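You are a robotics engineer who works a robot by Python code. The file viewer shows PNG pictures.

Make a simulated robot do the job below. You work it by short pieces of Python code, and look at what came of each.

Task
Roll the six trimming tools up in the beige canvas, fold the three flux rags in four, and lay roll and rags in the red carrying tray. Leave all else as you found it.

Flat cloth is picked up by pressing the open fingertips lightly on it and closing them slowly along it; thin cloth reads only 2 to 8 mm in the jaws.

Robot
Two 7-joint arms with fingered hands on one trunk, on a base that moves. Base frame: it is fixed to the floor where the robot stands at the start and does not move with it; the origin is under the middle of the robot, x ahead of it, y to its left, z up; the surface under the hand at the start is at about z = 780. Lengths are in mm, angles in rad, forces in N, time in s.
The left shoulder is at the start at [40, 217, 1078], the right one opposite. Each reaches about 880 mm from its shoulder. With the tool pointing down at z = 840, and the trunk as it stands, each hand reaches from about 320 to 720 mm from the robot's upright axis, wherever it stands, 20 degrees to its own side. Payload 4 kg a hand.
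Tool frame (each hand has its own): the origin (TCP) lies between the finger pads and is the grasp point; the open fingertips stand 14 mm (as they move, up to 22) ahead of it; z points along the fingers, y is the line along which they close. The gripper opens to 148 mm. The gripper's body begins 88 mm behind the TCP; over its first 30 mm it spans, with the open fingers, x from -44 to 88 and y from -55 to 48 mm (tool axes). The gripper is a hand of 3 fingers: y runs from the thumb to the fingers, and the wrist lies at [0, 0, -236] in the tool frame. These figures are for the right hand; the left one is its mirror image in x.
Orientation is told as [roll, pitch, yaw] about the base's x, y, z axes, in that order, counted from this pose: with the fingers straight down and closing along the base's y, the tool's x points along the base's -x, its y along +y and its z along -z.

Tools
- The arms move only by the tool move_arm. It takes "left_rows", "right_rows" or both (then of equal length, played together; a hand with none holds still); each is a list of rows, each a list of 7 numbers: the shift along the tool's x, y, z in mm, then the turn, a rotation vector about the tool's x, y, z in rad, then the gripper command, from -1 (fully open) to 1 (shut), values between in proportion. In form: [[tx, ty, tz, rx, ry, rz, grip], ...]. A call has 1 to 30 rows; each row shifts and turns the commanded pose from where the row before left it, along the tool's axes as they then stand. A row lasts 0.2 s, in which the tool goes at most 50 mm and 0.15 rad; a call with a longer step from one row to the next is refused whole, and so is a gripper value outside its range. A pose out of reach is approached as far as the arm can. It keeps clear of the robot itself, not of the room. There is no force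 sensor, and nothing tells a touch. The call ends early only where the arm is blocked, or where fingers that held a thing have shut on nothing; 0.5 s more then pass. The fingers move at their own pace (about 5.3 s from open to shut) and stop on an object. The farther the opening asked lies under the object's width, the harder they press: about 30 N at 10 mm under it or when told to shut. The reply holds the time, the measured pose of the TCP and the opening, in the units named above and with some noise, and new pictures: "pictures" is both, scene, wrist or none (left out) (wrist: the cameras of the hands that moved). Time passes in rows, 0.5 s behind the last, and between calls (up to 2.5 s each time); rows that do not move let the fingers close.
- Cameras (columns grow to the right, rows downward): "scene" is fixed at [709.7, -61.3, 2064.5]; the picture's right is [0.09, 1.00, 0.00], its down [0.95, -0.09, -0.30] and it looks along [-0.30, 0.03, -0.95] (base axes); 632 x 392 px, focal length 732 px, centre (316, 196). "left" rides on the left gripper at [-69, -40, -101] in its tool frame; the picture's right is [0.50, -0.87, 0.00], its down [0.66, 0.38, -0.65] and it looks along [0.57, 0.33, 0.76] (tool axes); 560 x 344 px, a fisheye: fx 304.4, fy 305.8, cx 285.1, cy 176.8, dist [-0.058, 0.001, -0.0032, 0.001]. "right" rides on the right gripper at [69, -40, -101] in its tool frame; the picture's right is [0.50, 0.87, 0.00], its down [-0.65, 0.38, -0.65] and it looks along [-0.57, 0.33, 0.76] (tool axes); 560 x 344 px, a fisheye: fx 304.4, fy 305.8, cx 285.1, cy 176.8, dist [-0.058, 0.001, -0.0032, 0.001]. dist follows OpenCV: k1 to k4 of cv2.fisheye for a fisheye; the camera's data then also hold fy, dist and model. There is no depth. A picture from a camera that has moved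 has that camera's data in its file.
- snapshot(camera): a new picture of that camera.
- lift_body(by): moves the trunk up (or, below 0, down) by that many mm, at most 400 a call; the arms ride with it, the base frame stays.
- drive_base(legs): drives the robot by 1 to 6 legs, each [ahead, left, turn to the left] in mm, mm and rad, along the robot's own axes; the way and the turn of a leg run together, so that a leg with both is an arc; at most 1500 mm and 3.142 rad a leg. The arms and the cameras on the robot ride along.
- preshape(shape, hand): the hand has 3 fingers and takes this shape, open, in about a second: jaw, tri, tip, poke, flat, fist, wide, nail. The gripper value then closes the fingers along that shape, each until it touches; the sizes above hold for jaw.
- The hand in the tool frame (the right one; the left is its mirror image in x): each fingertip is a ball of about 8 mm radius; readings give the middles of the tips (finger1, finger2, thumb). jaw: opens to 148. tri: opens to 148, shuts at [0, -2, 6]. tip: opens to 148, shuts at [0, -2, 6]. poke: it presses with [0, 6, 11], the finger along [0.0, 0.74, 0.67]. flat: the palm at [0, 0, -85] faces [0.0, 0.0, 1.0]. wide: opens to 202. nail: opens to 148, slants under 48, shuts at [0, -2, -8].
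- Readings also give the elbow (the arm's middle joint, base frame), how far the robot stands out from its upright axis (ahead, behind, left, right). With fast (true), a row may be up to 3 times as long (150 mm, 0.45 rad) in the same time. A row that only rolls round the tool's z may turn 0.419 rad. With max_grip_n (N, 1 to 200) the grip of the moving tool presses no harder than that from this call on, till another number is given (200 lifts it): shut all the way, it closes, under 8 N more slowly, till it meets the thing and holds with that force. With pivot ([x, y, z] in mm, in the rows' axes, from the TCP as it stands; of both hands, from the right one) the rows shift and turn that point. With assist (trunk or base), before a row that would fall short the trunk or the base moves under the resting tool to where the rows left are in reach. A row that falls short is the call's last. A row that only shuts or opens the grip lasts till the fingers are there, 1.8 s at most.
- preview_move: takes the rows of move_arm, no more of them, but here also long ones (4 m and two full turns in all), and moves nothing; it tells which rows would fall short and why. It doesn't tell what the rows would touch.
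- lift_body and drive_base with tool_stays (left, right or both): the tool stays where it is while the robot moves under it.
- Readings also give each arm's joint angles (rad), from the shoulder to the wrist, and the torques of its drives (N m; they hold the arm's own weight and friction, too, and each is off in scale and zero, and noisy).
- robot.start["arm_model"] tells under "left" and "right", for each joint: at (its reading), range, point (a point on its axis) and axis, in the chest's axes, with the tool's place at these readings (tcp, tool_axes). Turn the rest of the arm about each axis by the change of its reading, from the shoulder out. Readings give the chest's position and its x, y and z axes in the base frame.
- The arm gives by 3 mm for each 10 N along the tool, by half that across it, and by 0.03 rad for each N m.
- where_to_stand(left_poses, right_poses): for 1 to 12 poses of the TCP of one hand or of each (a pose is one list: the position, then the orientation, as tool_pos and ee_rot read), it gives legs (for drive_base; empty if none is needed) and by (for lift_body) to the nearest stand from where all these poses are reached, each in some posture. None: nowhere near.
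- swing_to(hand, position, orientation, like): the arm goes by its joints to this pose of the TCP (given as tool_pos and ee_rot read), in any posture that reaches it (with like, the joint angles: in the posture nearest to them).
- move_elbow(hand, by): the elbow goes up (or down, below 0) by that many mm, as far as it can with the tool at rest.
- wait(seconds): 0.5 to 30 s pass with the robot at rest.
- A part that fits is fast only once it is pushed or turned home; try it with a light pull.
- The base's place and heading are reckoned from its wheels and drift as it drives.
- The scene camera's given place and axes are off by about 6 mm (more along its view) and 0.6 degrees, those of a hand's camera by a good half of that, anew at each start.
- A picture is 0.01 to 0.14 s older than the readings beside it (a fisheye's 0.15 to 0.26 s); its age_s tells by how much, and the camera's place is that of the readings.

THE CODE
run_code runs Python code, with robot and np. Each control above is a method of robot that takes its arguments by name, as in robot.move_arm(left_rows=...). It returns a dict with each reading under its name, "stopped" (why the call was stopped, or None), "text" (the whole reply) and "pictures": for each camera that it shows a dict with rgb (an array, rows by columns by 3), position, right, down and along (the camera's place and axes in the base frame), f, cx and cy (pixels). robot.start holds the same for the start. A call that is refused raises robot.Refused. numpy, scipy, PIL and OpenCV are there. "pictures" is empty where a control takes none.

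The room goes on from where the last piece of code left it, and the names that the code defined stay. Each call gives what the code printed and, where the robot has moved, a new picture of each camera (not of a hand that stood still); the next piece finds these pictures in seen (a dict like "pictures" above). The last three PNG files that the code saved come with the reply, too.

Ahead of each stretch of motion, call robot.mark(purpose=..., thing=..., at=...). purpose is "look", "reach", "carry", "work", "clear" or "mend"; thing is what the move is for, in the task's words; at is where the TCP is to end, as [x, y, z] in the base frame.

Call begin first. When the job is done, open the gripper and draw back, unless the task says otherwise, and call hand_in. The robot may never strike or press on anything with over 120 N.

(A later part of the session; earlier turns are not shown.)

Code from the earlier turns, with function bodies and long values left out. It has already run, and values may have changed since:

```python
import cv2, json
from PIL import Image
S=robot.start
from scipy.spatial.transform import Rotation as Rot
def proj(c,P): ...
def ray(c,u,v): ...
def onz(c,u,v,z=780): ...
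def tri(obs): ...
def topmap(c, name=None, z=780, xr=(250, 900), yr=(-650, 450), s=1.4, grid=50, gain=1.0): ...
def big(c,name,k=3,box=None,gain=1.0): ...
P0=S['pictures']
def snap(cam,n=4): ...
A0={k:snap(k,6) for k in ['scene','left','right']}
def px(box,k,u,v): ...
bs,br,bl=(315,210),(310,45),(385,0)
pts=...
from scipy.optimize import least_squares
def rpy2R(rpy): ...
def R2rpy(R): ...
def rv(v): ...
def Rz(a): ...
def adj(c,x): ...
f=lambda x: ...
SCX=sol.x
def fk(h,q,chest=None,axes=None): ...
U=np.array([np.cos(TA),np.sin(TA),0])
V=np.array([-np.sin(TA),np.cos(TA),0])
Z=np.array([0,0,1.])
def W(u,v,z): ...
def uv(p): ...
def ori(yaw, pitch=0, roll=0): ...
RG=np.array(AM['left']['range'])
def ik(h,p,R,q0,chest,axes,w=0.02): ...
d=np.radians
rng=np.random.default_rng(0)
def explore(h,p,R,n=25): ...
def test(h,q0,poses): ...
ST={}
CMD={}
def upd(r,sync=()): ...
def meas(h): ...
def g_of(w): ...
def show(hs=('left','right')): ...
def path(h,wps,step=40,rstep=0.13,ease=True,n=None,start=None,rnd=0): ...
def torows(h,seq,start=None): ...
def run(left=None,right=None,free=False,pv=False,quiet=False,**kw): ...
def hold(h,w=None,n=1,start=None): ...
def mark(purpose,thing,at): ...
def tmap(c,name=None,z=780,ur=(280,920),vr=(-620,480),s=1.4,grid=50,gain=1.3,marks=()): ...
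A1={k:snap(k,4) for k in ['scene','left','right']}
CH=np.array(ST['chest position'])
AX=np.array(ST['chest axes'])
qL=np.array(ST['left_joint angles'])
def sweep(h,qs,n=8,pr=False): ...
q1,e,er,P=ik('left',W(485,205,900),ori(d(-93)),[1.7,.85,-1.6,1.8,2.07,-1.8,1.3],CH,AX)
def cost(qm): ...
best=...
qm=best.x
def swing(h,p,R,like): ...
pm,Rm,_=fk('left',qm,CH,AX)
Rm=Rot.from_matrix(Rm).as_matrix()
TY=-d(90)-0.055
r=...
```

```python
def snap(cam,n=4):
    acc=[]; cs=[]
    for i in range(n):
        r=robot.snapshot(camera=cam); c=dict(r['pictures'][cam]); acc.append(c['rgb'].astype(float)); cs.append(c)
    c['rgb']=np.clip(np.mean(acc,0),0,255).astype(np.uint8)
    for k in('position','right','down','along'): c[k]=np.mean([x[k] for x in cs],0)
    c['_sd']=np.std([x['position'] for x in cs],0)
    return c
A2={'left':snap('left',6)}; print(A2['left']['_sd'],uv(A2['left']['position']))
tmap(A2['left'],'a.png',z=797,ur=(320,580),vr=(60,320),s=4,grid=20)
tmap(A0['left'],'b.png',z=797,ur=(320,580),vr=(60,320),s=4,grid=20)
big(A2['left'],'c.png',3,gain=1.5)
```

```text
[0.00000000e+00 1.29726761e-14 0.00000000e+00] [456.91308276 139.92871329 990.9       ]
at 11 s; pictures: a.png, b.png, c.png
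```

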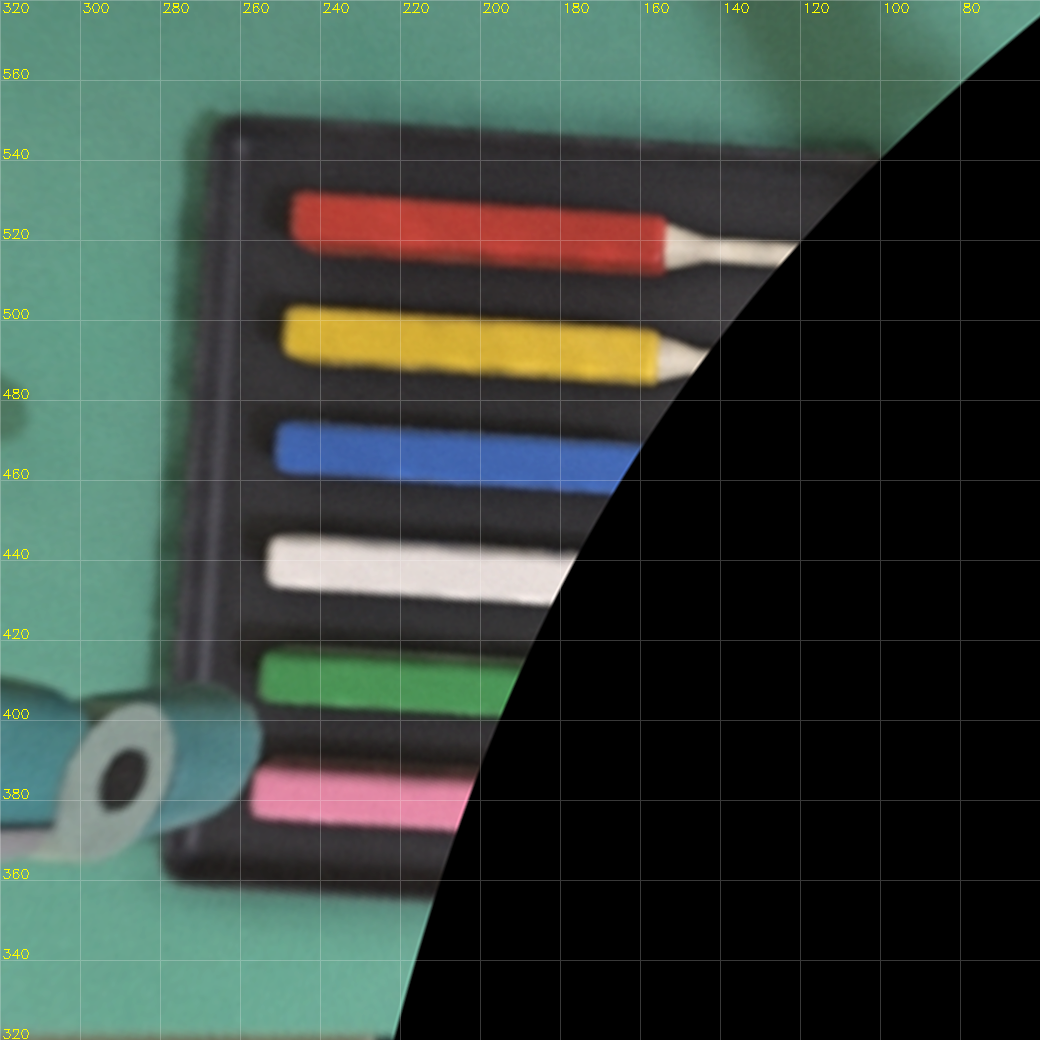

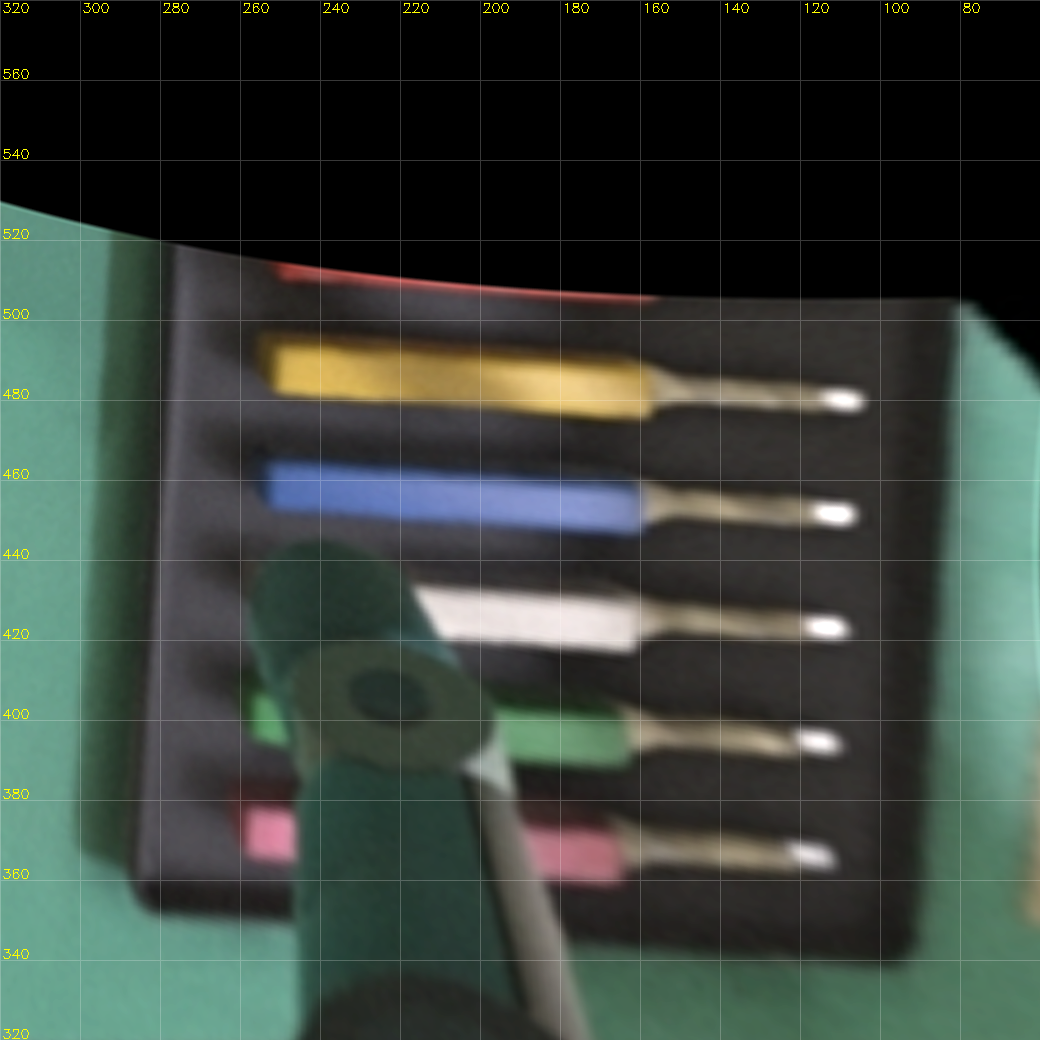

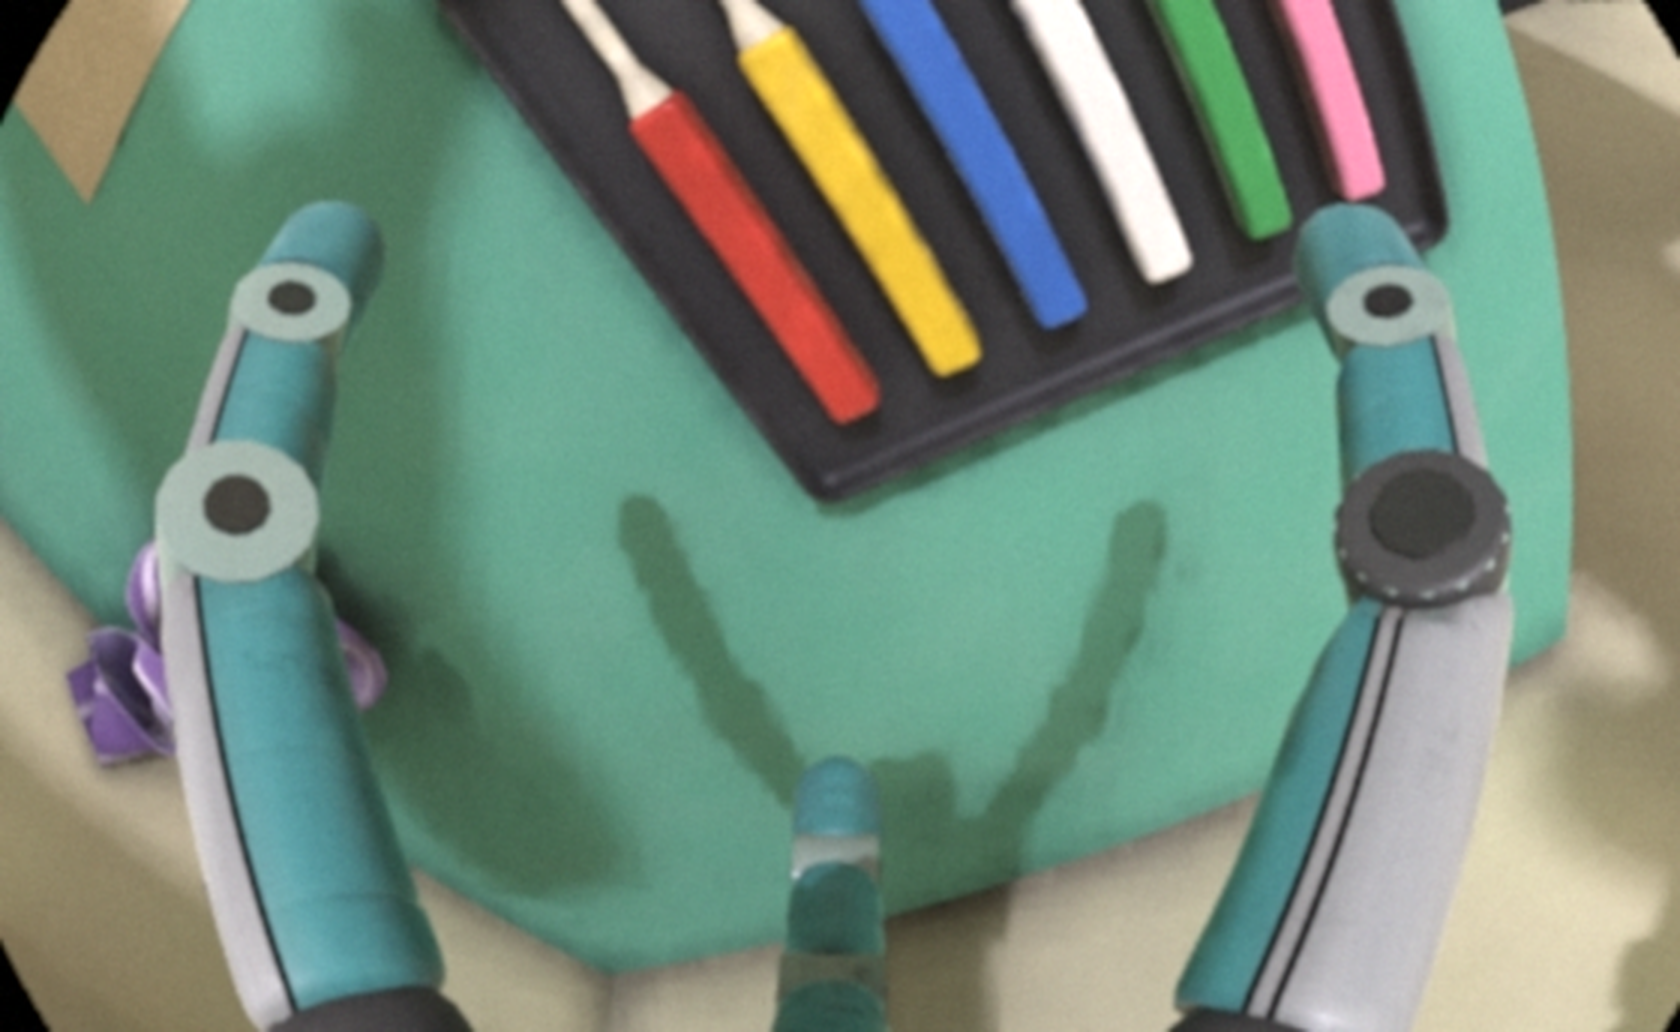

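```python
def toolcam(h):
    sg=1 if h=='right' else -1
    c={k:P0[h][k] for k in('f','fy','cx','cy','dist','model')}
    c['position']=np.array([69.*sg,-40,-101])
    return c
# nominal mount from the data (averaged)
def mount_from(c,p,R): return R.T@(c['position']-p),R.T@c['right'],R.T@c['down'],R.T@c['along']
for h in('left','right'):
    print(h,np.round(mount_from(P0[h],np.array(S[h+'_tool_pos']),rpy2R(S[h+'_ee_rot'])),4))
print(np.round(mount_from(A2['left'],*meas('left')),4))
def sph(c,ctr,rad,n=60):
    dv=ctr-c['position']; D=np.linalg.norm(dv); dv=dv/D; a=np.cross(dv,[0.3,0.5,0.8]); a/=np.linalg.norm(a); b=np.cross(dv,a)
    t=np.linspace(0,2*np.pi,n); s=rad/D
    return proj(c,c['position']+100*(dv*np.sqrt(1-s*s)+s*(np.cos(t)[:,None]*a+np.sin(t)[:,None]*b)))
def tipcrops(c,p,R,tips,name,k=12,half=22,gain=1.5,rad=8):
    ims=[]
    for t in tips:
        ctr=p+R@np.array(t); q=proj(c,ctr); x0,y0=int(q[0])-half,int(q[1])-half
        im=np.array(Image.fromarray(np.clip(c['rgb']*gain,0,255).astype(np.uint8)).crop((x0,y0,x0+2*half,y0+2*half)).resize((2*half*k,2*half*k),Image.BICUBIC))
        o=((sph(c,ctr,rad)-[x0,y0]+.5)*k).astype(np.int32); cv2.polylines(im,[o],True,(255,0,0),1); ims.append(im); print(x0,y0,q)
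    Image.fromarray(np.hstack(ims)).save(name)
tipcrops(A2['left'],*meas('left'),ST['left_fingertips'],'a.png')
tipcrops(A1['right'],*meas('right'),ST['right_fingertips'],'b.png',gain=2.)
```

```text
left [[-6.930380e+01 -4.045030e+01 -1.004696e+02]
 [ 4.996000e-01 -8.663000e-01  1.000000e-04]
 [ 6.554000e-01  3.778000e-01 -6.542000e-01]
 [ 5.667000e-01  3.269000e-01  7.563000e-01]]
right [[ 6.84009e+01 -3.91992e+01 -1.00442e+02]
 [ 5.01200e-01  8.65300e-01  5.00000e-04]
 [-6.54200e-01  3.79300e-01 -6.54300e-01]
 [-5.66400e-01  3.27600e-01  7.56200e-01]]
[[-6.945200e+01 -3.915320e+01 -1.003751e+02]
 [ 5.000000e-01 -8.661000e-01  2.000000e-04]
 [ 6.555000e-01  3.782000e-01 -6.536000e-01]
 [ 5.661000e-01  3.268000e-01  7.568000e-01]]
94 58 [116.87602159  80.72898218]
263 239 [285.97475777 261.46534846]
434 57 [456.33575298  79.60593447]
433 56 [455.95200624  78.43655116]
263 237 [285.06583141 259.65489403]
92 57 [114.71749759  79.34778372]
at 11 s; pictures: a.png, b.png
```

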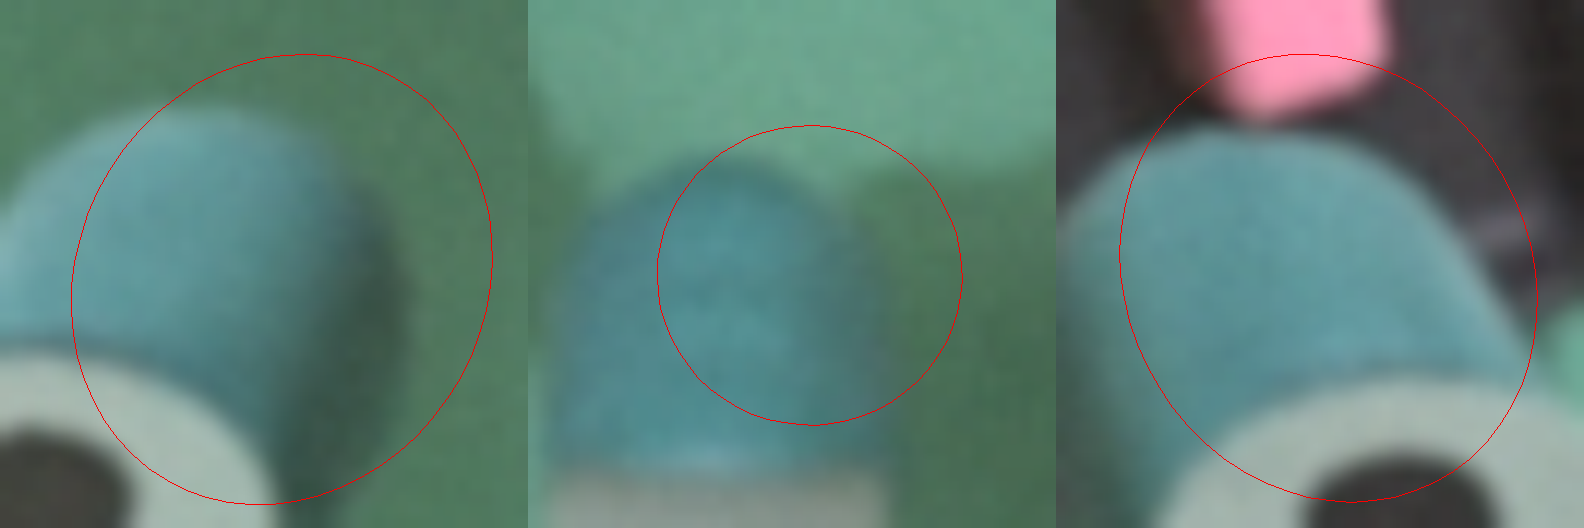

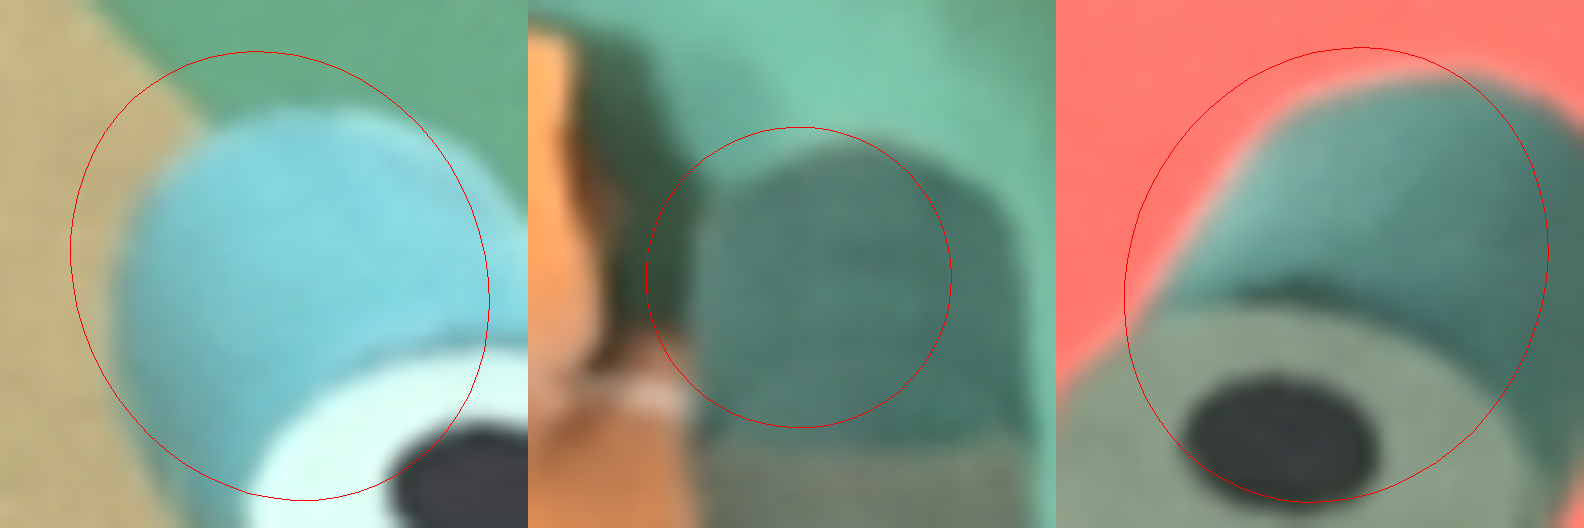

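```python
big(A1['right'],'a.png',3,gain=1.6); big(A1['left'],'b.png',3,gain=1.6); big(A1['scene'],'c.png',3,gain=1.3)
```

```text
at 11 s; pictures: a.png, b.png, c.png
```

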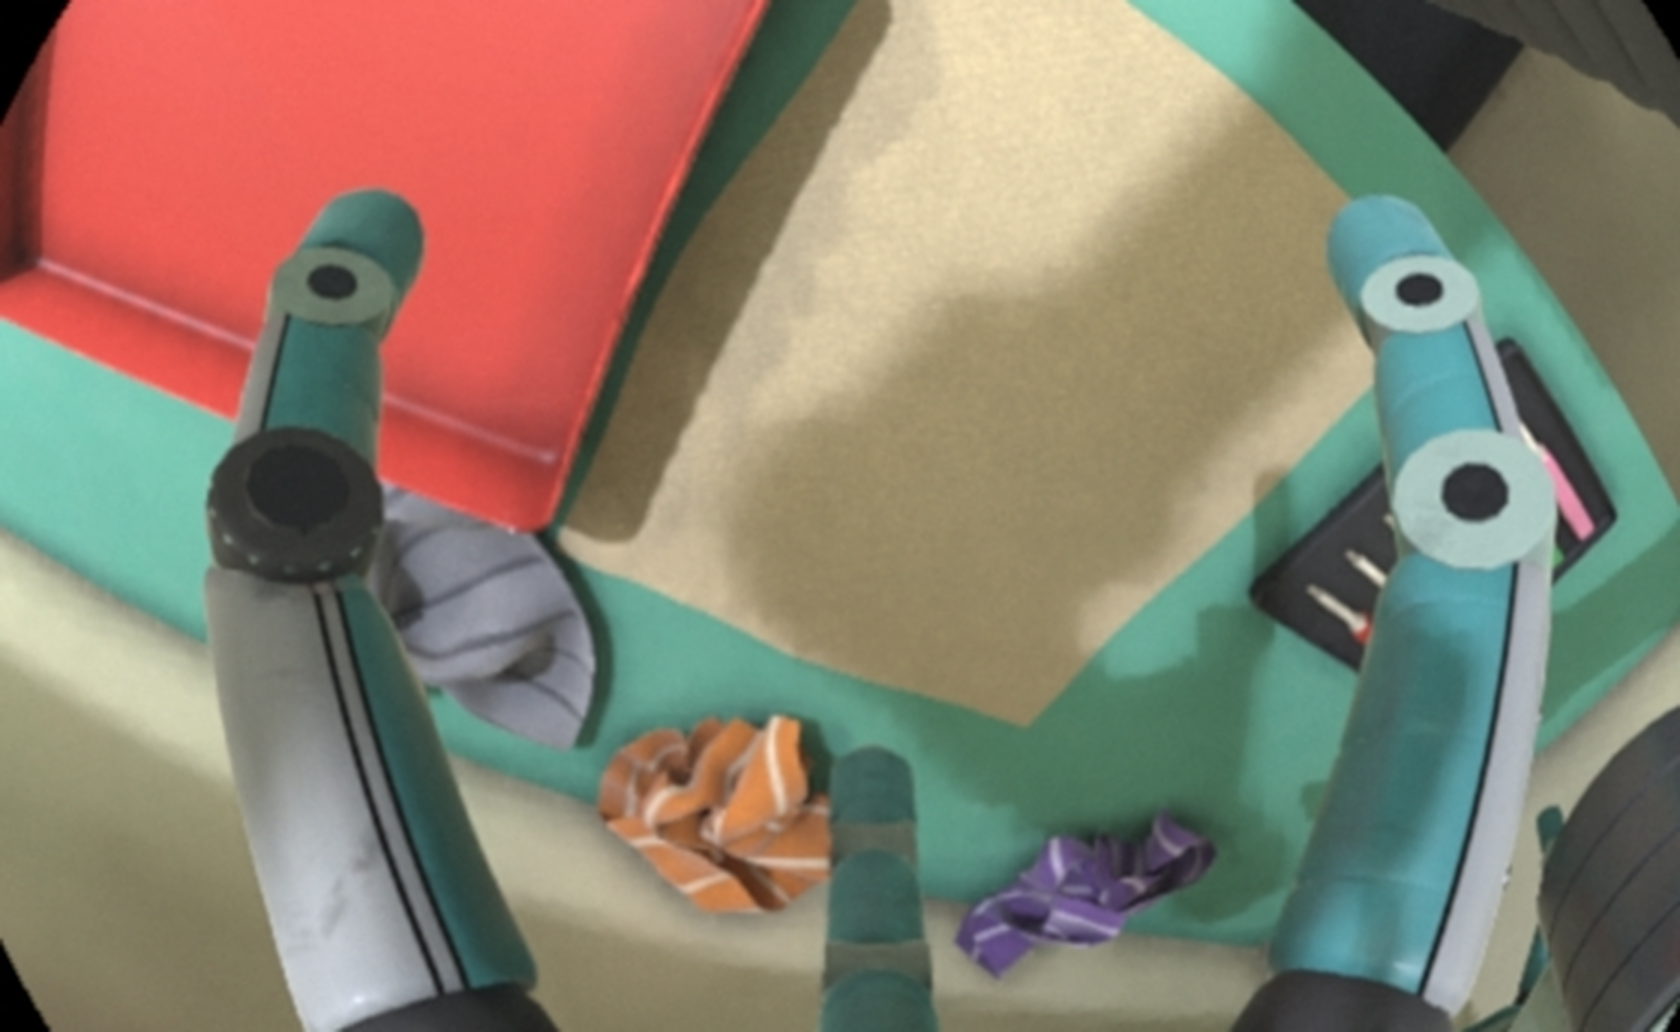

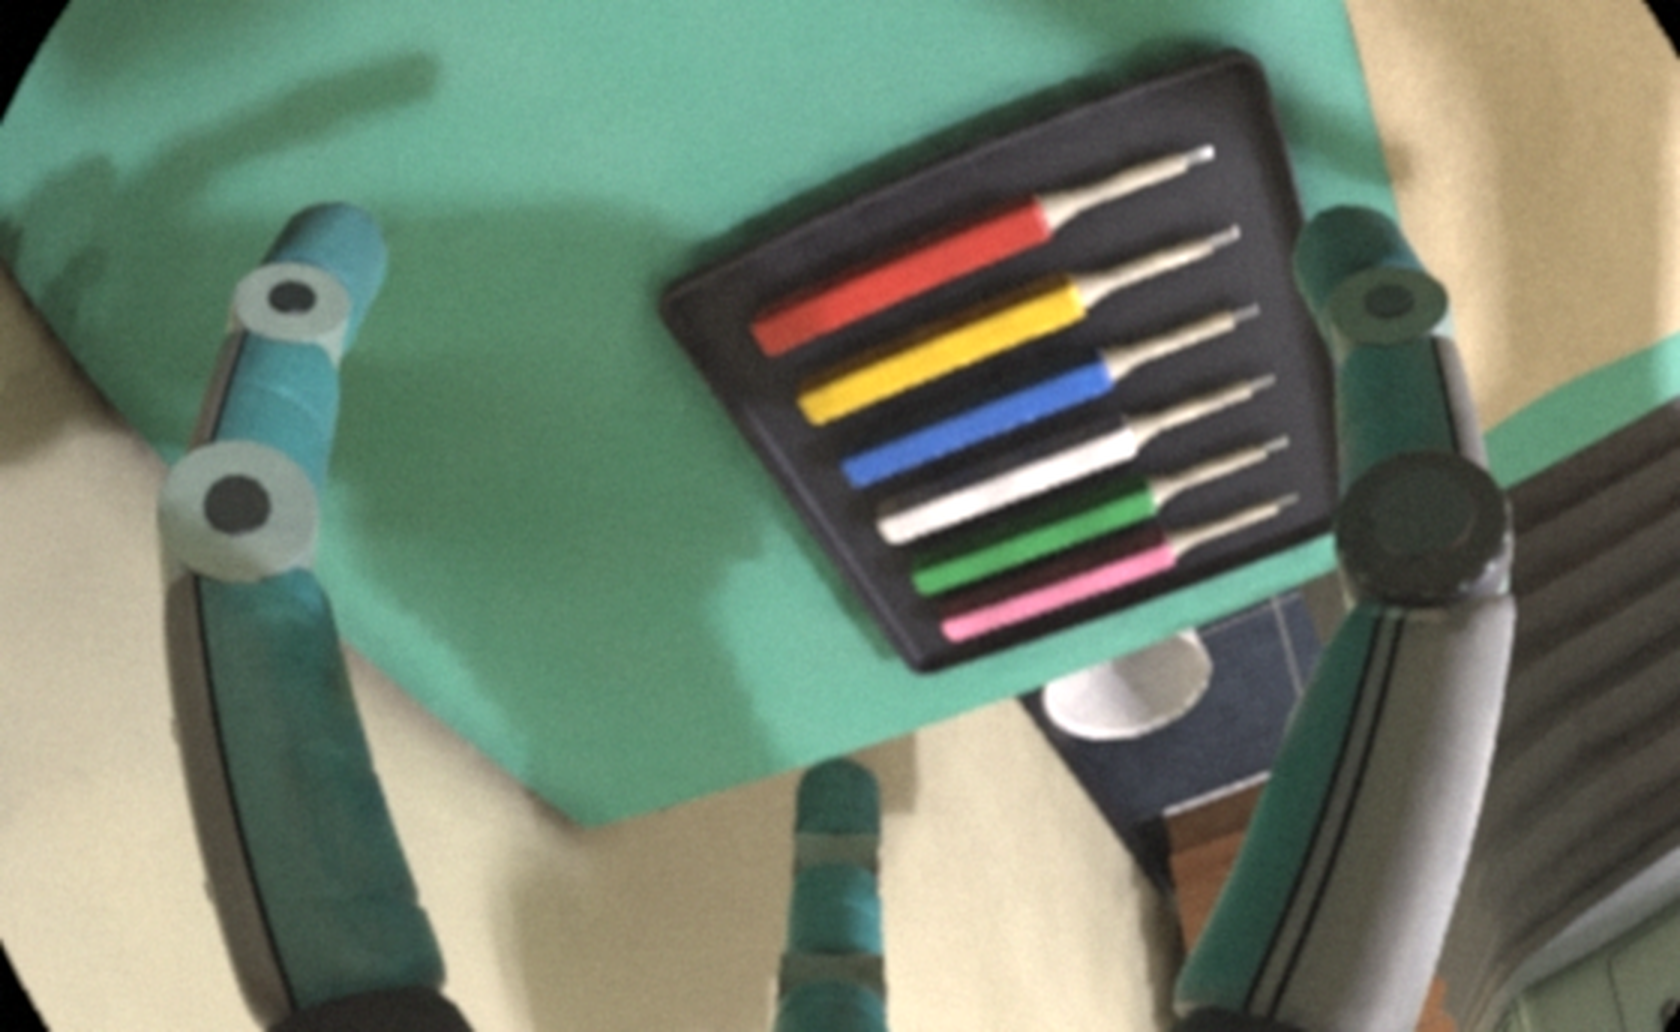

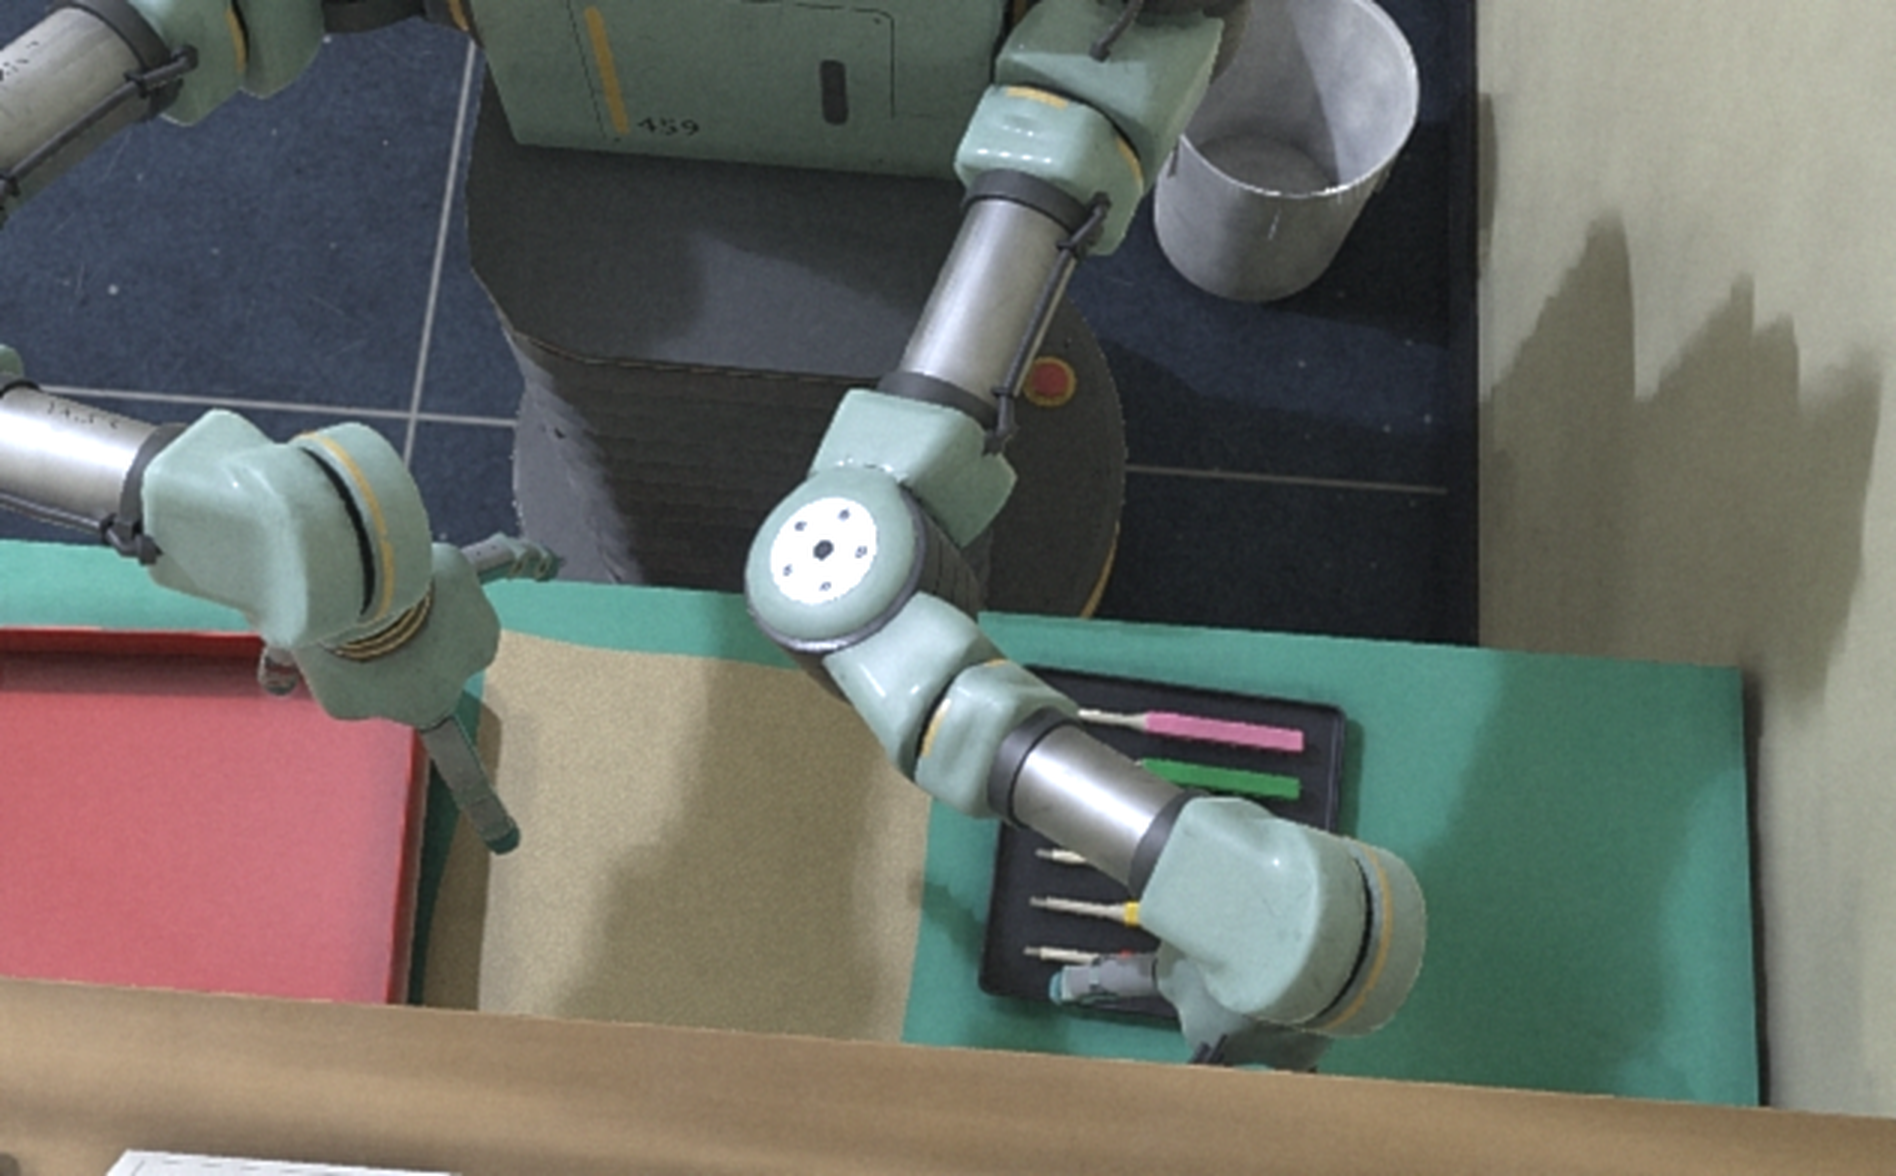

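```python
def mp(c,x,y,z=797,u1=580,v1=320,s=4): return tuple(proj(c,W(u1-y/s,v1-x/s,z)))
t3=lambda u,v:(u/3-.5,v/3-.5)
views={'L0':('left',A0['left'],0),'R0':('right',A0['right'],0),'L1':('left',A1['left'],1),'R1':('right',A1['right'],1),'L2':('left',A2['left'],1),'S':('scene',A0['scene'],0)}
OB=[]
for n,xy in dict(rend=(274,237),rneck=(647,262),yend=(266,355),yneck=(639,379),bend=(261,469),bneck=(632,494),wend=(252,585),wneck=(626,609),gend=(245,700),gneck=(619,726),pend=(235,814),pneck=(612,843),rtip=(866,269),ytip=(859,380),btip=(851,495),wtip=(843,609),gtip=(835,722),ptip=(827,835)).items(): OB.append(('L1',n,mp(A1['left'],*xy),0.7))
for n,xy in dict(rend=(292,216),rneck=(666,240),yend=(284,331),yneck=(658,355),bend=(276,447),wend=(268,561),gend=(260,677),pend=(251,792)).items(): OB.append(('L2',n,mp(A2['left'],*xy),0.7))
for n,(s,r,l) in pts.items():
    OB.append(('S',n,px(bs,8,*s),0.5)); OB.append(('L0',n,px(bl,7,*l),0.8))
    if r: OB.append(('R0',n,px(br,7,*r),0.8))
OB+=[('R0','cancorner',t3(1247,80),.7),('R0','rtip',px(br,7,250,748),.8),('R0','rend',px(br,7,674,1140),.8),('R0','rneck',px(br,7,445,922),.8),('S','rtip',px(bs,8,211,855),.5),('S','rend',px(bs,8,901,942),.5),('S','rneck',px(bs,8,467,885),.5),
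('R0','tnl',t3(1613,590),1),('L0','tnl',t3(700,678),1),('S','tnl',t3(1742,668),.7),('L1','tnl',t3(583,828),1),('L2','tnl',t3(1565,635),1),
('R0','tfl',t3(1040,955),1.5),('L2','tfl',t3(608,972),1.5),
('R0','cfl',t3(695,602),.7),('R1','cfl',t3(1028,728),.7),('L2','cfl',t3(90,203),.7),
('R1','rtip',t3(1309,588),1),('R1','ytip',t3(1346,551),1),('R1','pend',t3(1586,534),1),('S','pend',t3(1303,741),.6),
('R0','tray1',t3(184,192),1.2),('R1','tray1',t3(555,457),1.2)]
caps={'left':[t3(291,297),t3(1388,299),t3(237,503),t3(1422,513),t3(837,790)[0],t3(832,1000)[0]],'right':[t3(332,282),t3(1419,289),t3(298,486),t3(1475,492),t3(872,790)[0],t3(878,1000)[0]]}
def nominal(h):
    sg=1 if h=='right' else -1
    c={k:P0[h][k] for k in('f','fy','cx','cy','dist','model')}
    al=np.array([-.5664*sg,.327,.7565]); al/=np.linalg.norm(al); rt=np.array([.5,.866*sg,0]); rt-=al*(rt@al); rt/=np.linalg.norm(rt)
    c.update(position=np.array([69.1*sg,-39.8,-100.6]),right=rt,along=al,down=np.cross(al,rt)); return c
def fixcam(c,x):
    # x: turn and shift in the camera's own axes
    B=np.array([c['right'],c['down'],c['along']]).T; Q=B@rv(x[:3]); c=dict(c)
    c['right'],c['down'],c['along']=Q.T; c['position']=c['position']+B@x[3:6]; return c
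def drift(c,x):
    c=dict(c); Q=Rz(x[2])
    for k in('right','down','along'): c[k]=Q@c[k]
    c['position']=Q@c['position']+[x[0],x[1],0]; return c
names=sorted({o[1] for o in OB}); vn=list(views)
Pinit=[]
for n in names:
    ob=[(adj(views[v][1],SCX) if v=='S' else views[v][1],*q) for v,m,q,s in OB if m==n]
    Pinit.append(tri(ob)[0] if len(ob)>1 else onz(*ob[0],797))
sig6=np.r_[[.005]*3,[3]*3]
def unpack(x): return {'left':x[:6],'right':x[6:12],'scene':x[12:18]},x[18:21],x[21:21+6*len(vn)].reshape(-1,6),x[21+6*len(vn):27+6*len(vn)].reshape(2,3),x[27+6*len(vn):].reshape(-1,3)
def bares(x,pr=False):
    M,dr,N,CP,PT=unpack(x); res=[]
    cams={}
    for i,v in enumerate(vn):
        h,c,late=views[v]; c=fixcam(fixcam(c,M[h]),N[i]); cams[v]=c if late else drift(c,dr)
    for v,n,q,s in OB:
        e=(proj(cams[v],PT[names.index(n)])-q); res+=list(e/s)
        if pr and np.abs(e).max()>1: print(v,n,e.round(1))
    for h in('left','right'):
        n0=nominal(h); c=fixcam(n0,M[h]); B=np.array([n0['right'],n0['down'],n0['along']]).T
        for j in range(2):
            for k,sg in enumerate((-1,1)):
                res+=list((proj(c,n0['position']+B@(CP[j]*[sg,1,1]))-caps[h][2*j+k])/0.8)
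        sg=1 if h=='right' else -1
        res.append((proj(c,np.array([-71*sg,41,6.]))[0]-caps[h][4])/0.7); res.append((proj(c,np.array([-72*sg,41.5,-35.]))[0]-caps[h][5])/0.7)
    res+=list(M['left']/sig6)+list(M['right']/sig6)+list(M['scene']/(sig6*2.2))+list(dr/[5,5,.01])+list((N/np.r_[[.0015]*3,[.7]*3]).ravel())
    res+=[(np.linalg.norm(CP[0])-124)/3,(np.linalg.norm(CP[1])-92)/4]
    res+=[(PT[names.index(n)][2]-z)/s for n,z,s in(('tnl',780,3),('tfl',780,3),('cfl',782,3),('cancorner',782,3))]
    zt=[PT[i][2] for i,n in enumerate(names) if n.endswith('end') or n.endswith('neck')]; res+=list((np.array(zt)-np.mean(zt))/0.7)
    return np.array(res)
x0=np.r_[np.zeros(21+6*len(vn)),[68,-38,95],[58,-2,70],np.ravel(Pinit)]
sol=least_squares(bares,x0,loss='soft_l1',x_scale='jac'); M,dr,N,CP,PT=unpack(sol.x); bares(sol.x,True)
print(sol.cost,{k:v.round(4) for k,v in M.items()},dr,CP)
cov=np.linalg.inv(sol.jac.T@sol.jac); print(np.sqrt(np.diag(cov))[:21].round(4))
for n,p in zip(names,PT): print(n,uv(p).round(1))
```

```text
L0 yend [-0.1  1.1]
R0 rneck [-1.2  0.3]
R0 tfl [-1.  -0.3]
R1 tray1 [-0.5  1.1]
21.80122301774149 {'left': array([ 1.1000e-03,  2.0000e-04, -9.9000e-03,  3.7556e+00, -2.0763e+00,
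       -1.6656e+00]), 'right': array([-2.0000e-03,  1.9000e-03,  1.4000e-03, -4.0867e+00, -4.3540e-01,
       -2.3229e+00]), 'scene': array([ 0.0085,  0.0073, -0.0098,  1.7812, -1.9916, -0.1948])} [ 0.73615441  2.31805828 -0.00274   ] [[ 72.22778715 -32.78658289  97.35369713]
 [ 55.96769448  -4.36903854  69.38555236]]
[3.4000e-03 2.8000e-03 1.8000e-03 4.5550e-01 1.3576e+00 1.3734e+00
 3.1000e-03 3.0000e-03 2.0000e-03 4.7810e-01 1.3421e+00 1.4283e+00
 5.2000e-03 4.9000e-03 3.9000e-03 6.1243e+00 6.4816e+00 4.4582e+00
 1.0513e+00 1.8216e+00 3.2000e-03]
bend [463.2 250.4 796.4]
bneck [458.2 157.2 796.5]
btip [455.  101.1 791.9]
cancorner [342.7  45.1 782.1]
cfl [683.7  39.  781.6]
gend [405.7 253.6 796.6]
gneck [400.7 160.3 796.5]
gtip [397.2 104.5 791.5]
pend [376.9 255.7 796.4]
pneck [371.  161.3 796.5]
ptip [368.3 106.3 791.7]
rend [521.1 247.2 796.4]
rneck [515.7 153.5 796.5]
rtip [512.6  97.9 791.9]
tfl [889.4 520.2 780.5]
tnl [305.1 525.4 778.5]
tray1 [ 601.  -258.8  819.9]
wend [434.6 251.9 796.6]
wneck [429.4 158.5 796.6]
wtip [425.9 102.9 791.7]
yend [492.1 248.7 796.6]
yneck [486.9 155.2 796.6]
ytip [483.6  99.2 791.4]
at 11 s; pictures: none, as the robot has not moved
```

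```python
MM={k:v.copy() for k,v in M.items()}; DR=dr.copy()
def cal(c,h): 
    c=fixcam(c,MM[h]); return drift(c,DR) if h=='scene' else c
def look(h,n=4): return cal(snap(h,n),h)
def tips(h):
    p,R=meas(h); return np.array([uv(p+R@np.array(t)) for t in ST[h+'_fingertips']])
TY=-d(90)-0.056; RT=ori(TY); SY=RT[:,1]
cy_=W(489.5,202,0)
tgt=cy_+14.8*SY
mark('reach','trimming tools',tgt+Z*805)
sq=path('left',[(tgt+Z*828,RT,100)],n=8)
r=run(left=sq,free=True,max_grip_n=8); print(ST['left_fingertips']); print(tips('left').round(1))
B1=look('left'); big(B1,'a.png',3,gain=1.4)
tmap(B1,'b.png',z=796.5,ur=(400,580),vr=(120,300),s=5,grid=20,marks=[(t[0],t[1],8) for t in tips('left')])
```

```text
left uvz [504.5 201.  828.6] meas-cmd [ 0.2 -0.2  0.6] drot [-0.002  0.004 -0.002] w 99.5 q [ 1.64  0.89 -1.71  1.74  2.16 -1.78  1.34] elbow [ 293.  387. 1091.]
t 12.7 stopped None chest [   5.  -93. 1076.]
[[-50.4, 29.0, 6.6], [49.9, 29.1, 5.6], [-0.1, -58.0, 6.2]]
[[530.5 149.  822.1]
 [536.4 249.1 822.8]
 [446.6 204.3 822.6]]
at 13 s; pictures: scene, left, a.png, b.png
```

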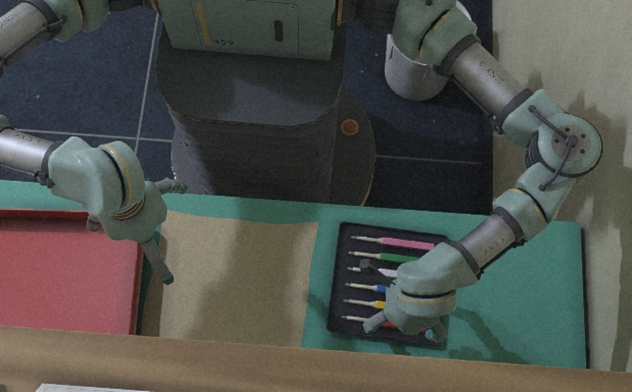

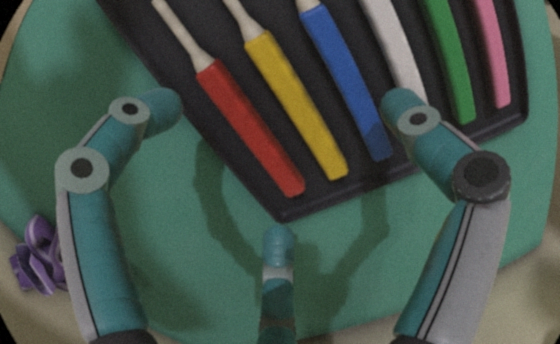

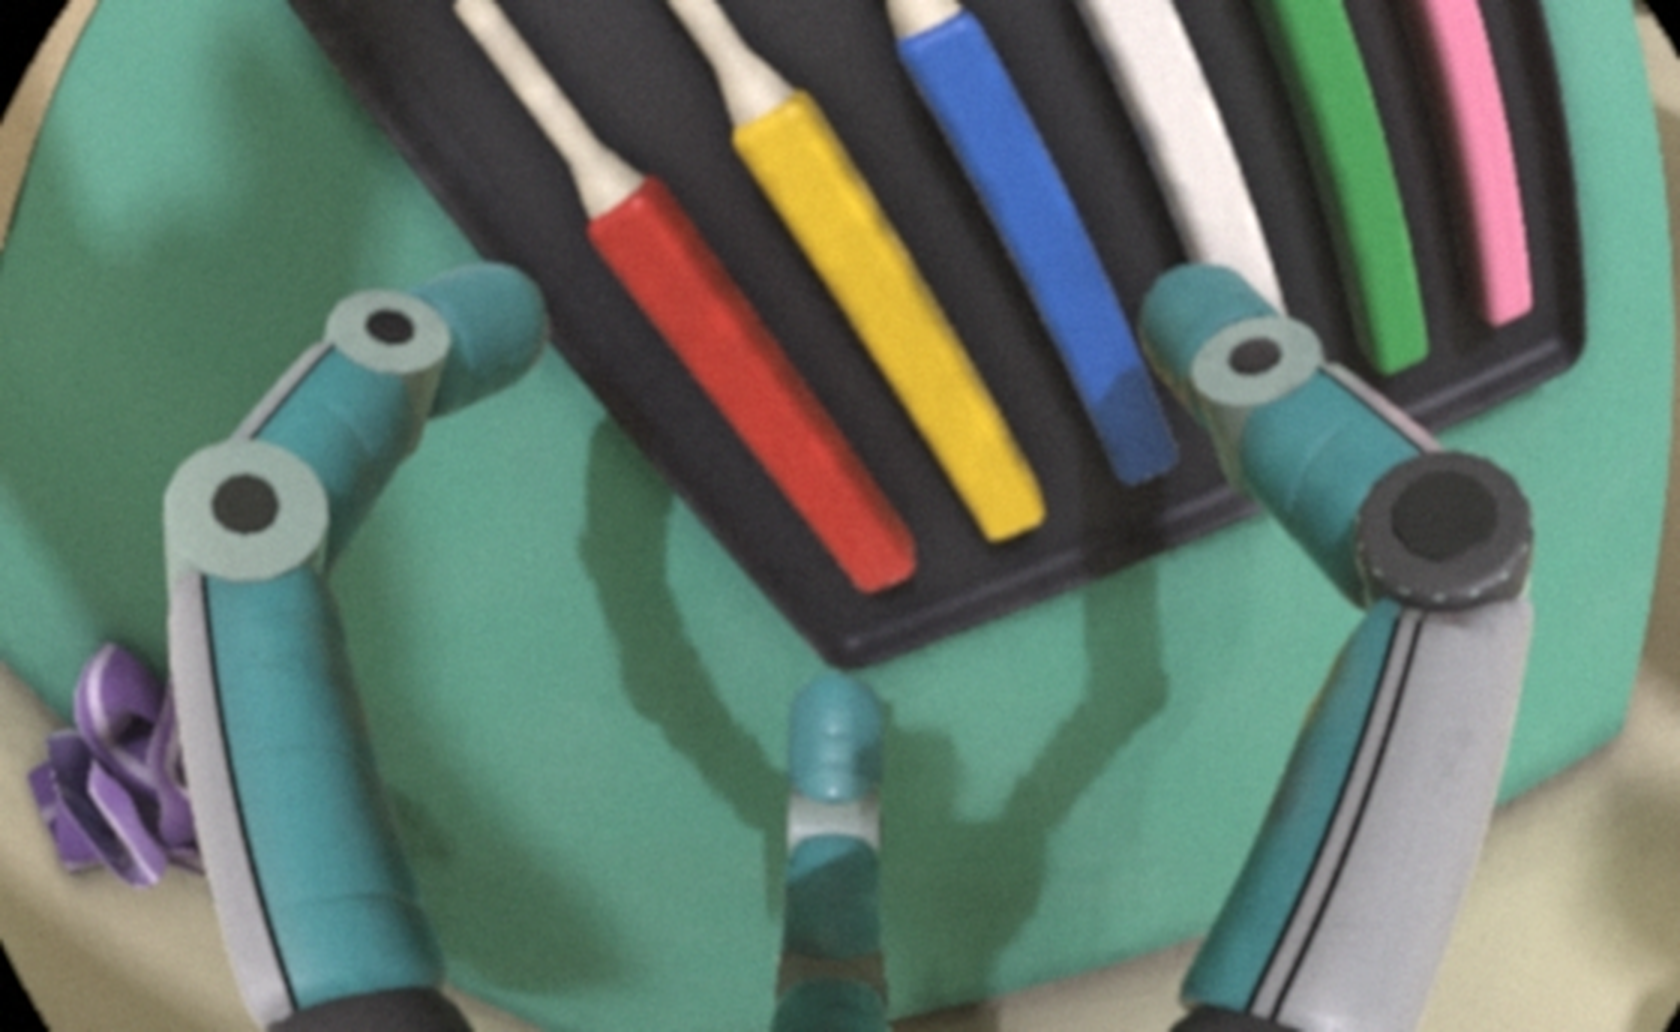

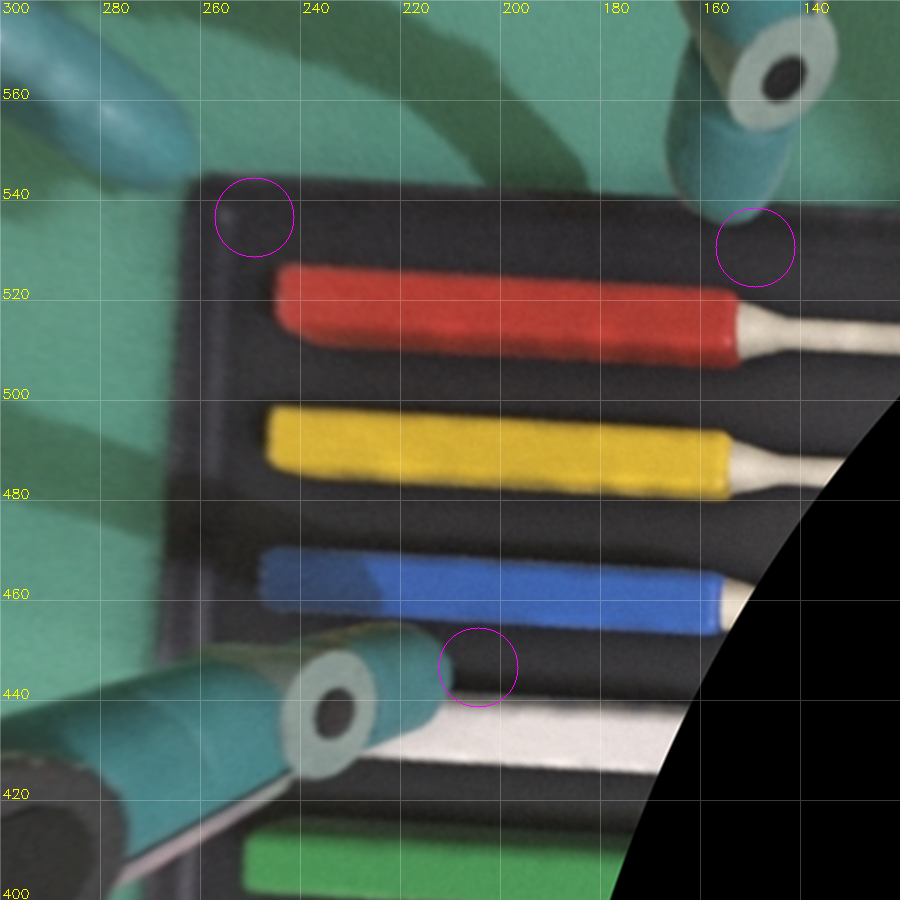

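```python
print(ST['left_joint torques'])
tgt=tgt+0.5*U
sq=path('left',[(tgt+Z*799.5,RT,100)],n=5)
r=run(left=sq); print(ST['left_fingertips'],ST['left_joint torques']); print(tips('left').round(1))
B2=look('left'); big(B2,'a.png',3,gain=1.4)
tmap(B2,'b.png',z=796.5,ur=(400,580),vr=(120,300),s=5,grid=20,marks=[(t[0],t[1],8) for t in tips('left')])
```

```text
[15.31, 0.04, 7.18, 0.01, 0.0, 0.22, 0.09]
left uvz [504.6 201.1 799.7] meas-cmd [-0.2 -0.1  0.2] drot [-0.002  0.002 -0.002] w 99.7 q [ 1.58  0.89 -1.71  1.73  2.08 -1.73  1.32] elbow [ 295.  387. 1075.]
t 14.3 stopped None chest [   4.  -93. 1076.]
[[-50.4, 29.0, 6.6], [50.0, 28.7, 6.0], [-0.1, -58.0, 6.2]] [15.37, -0.41, 6.41, 0.24, 0.14, 0.11, -0.05]
[[530.6 149.1 793.1]
 [536.1 249.4 793.5]
 [446.6 204.4 793.6]]
at 14 s; pictures: scene, left, a.png, b.png
```

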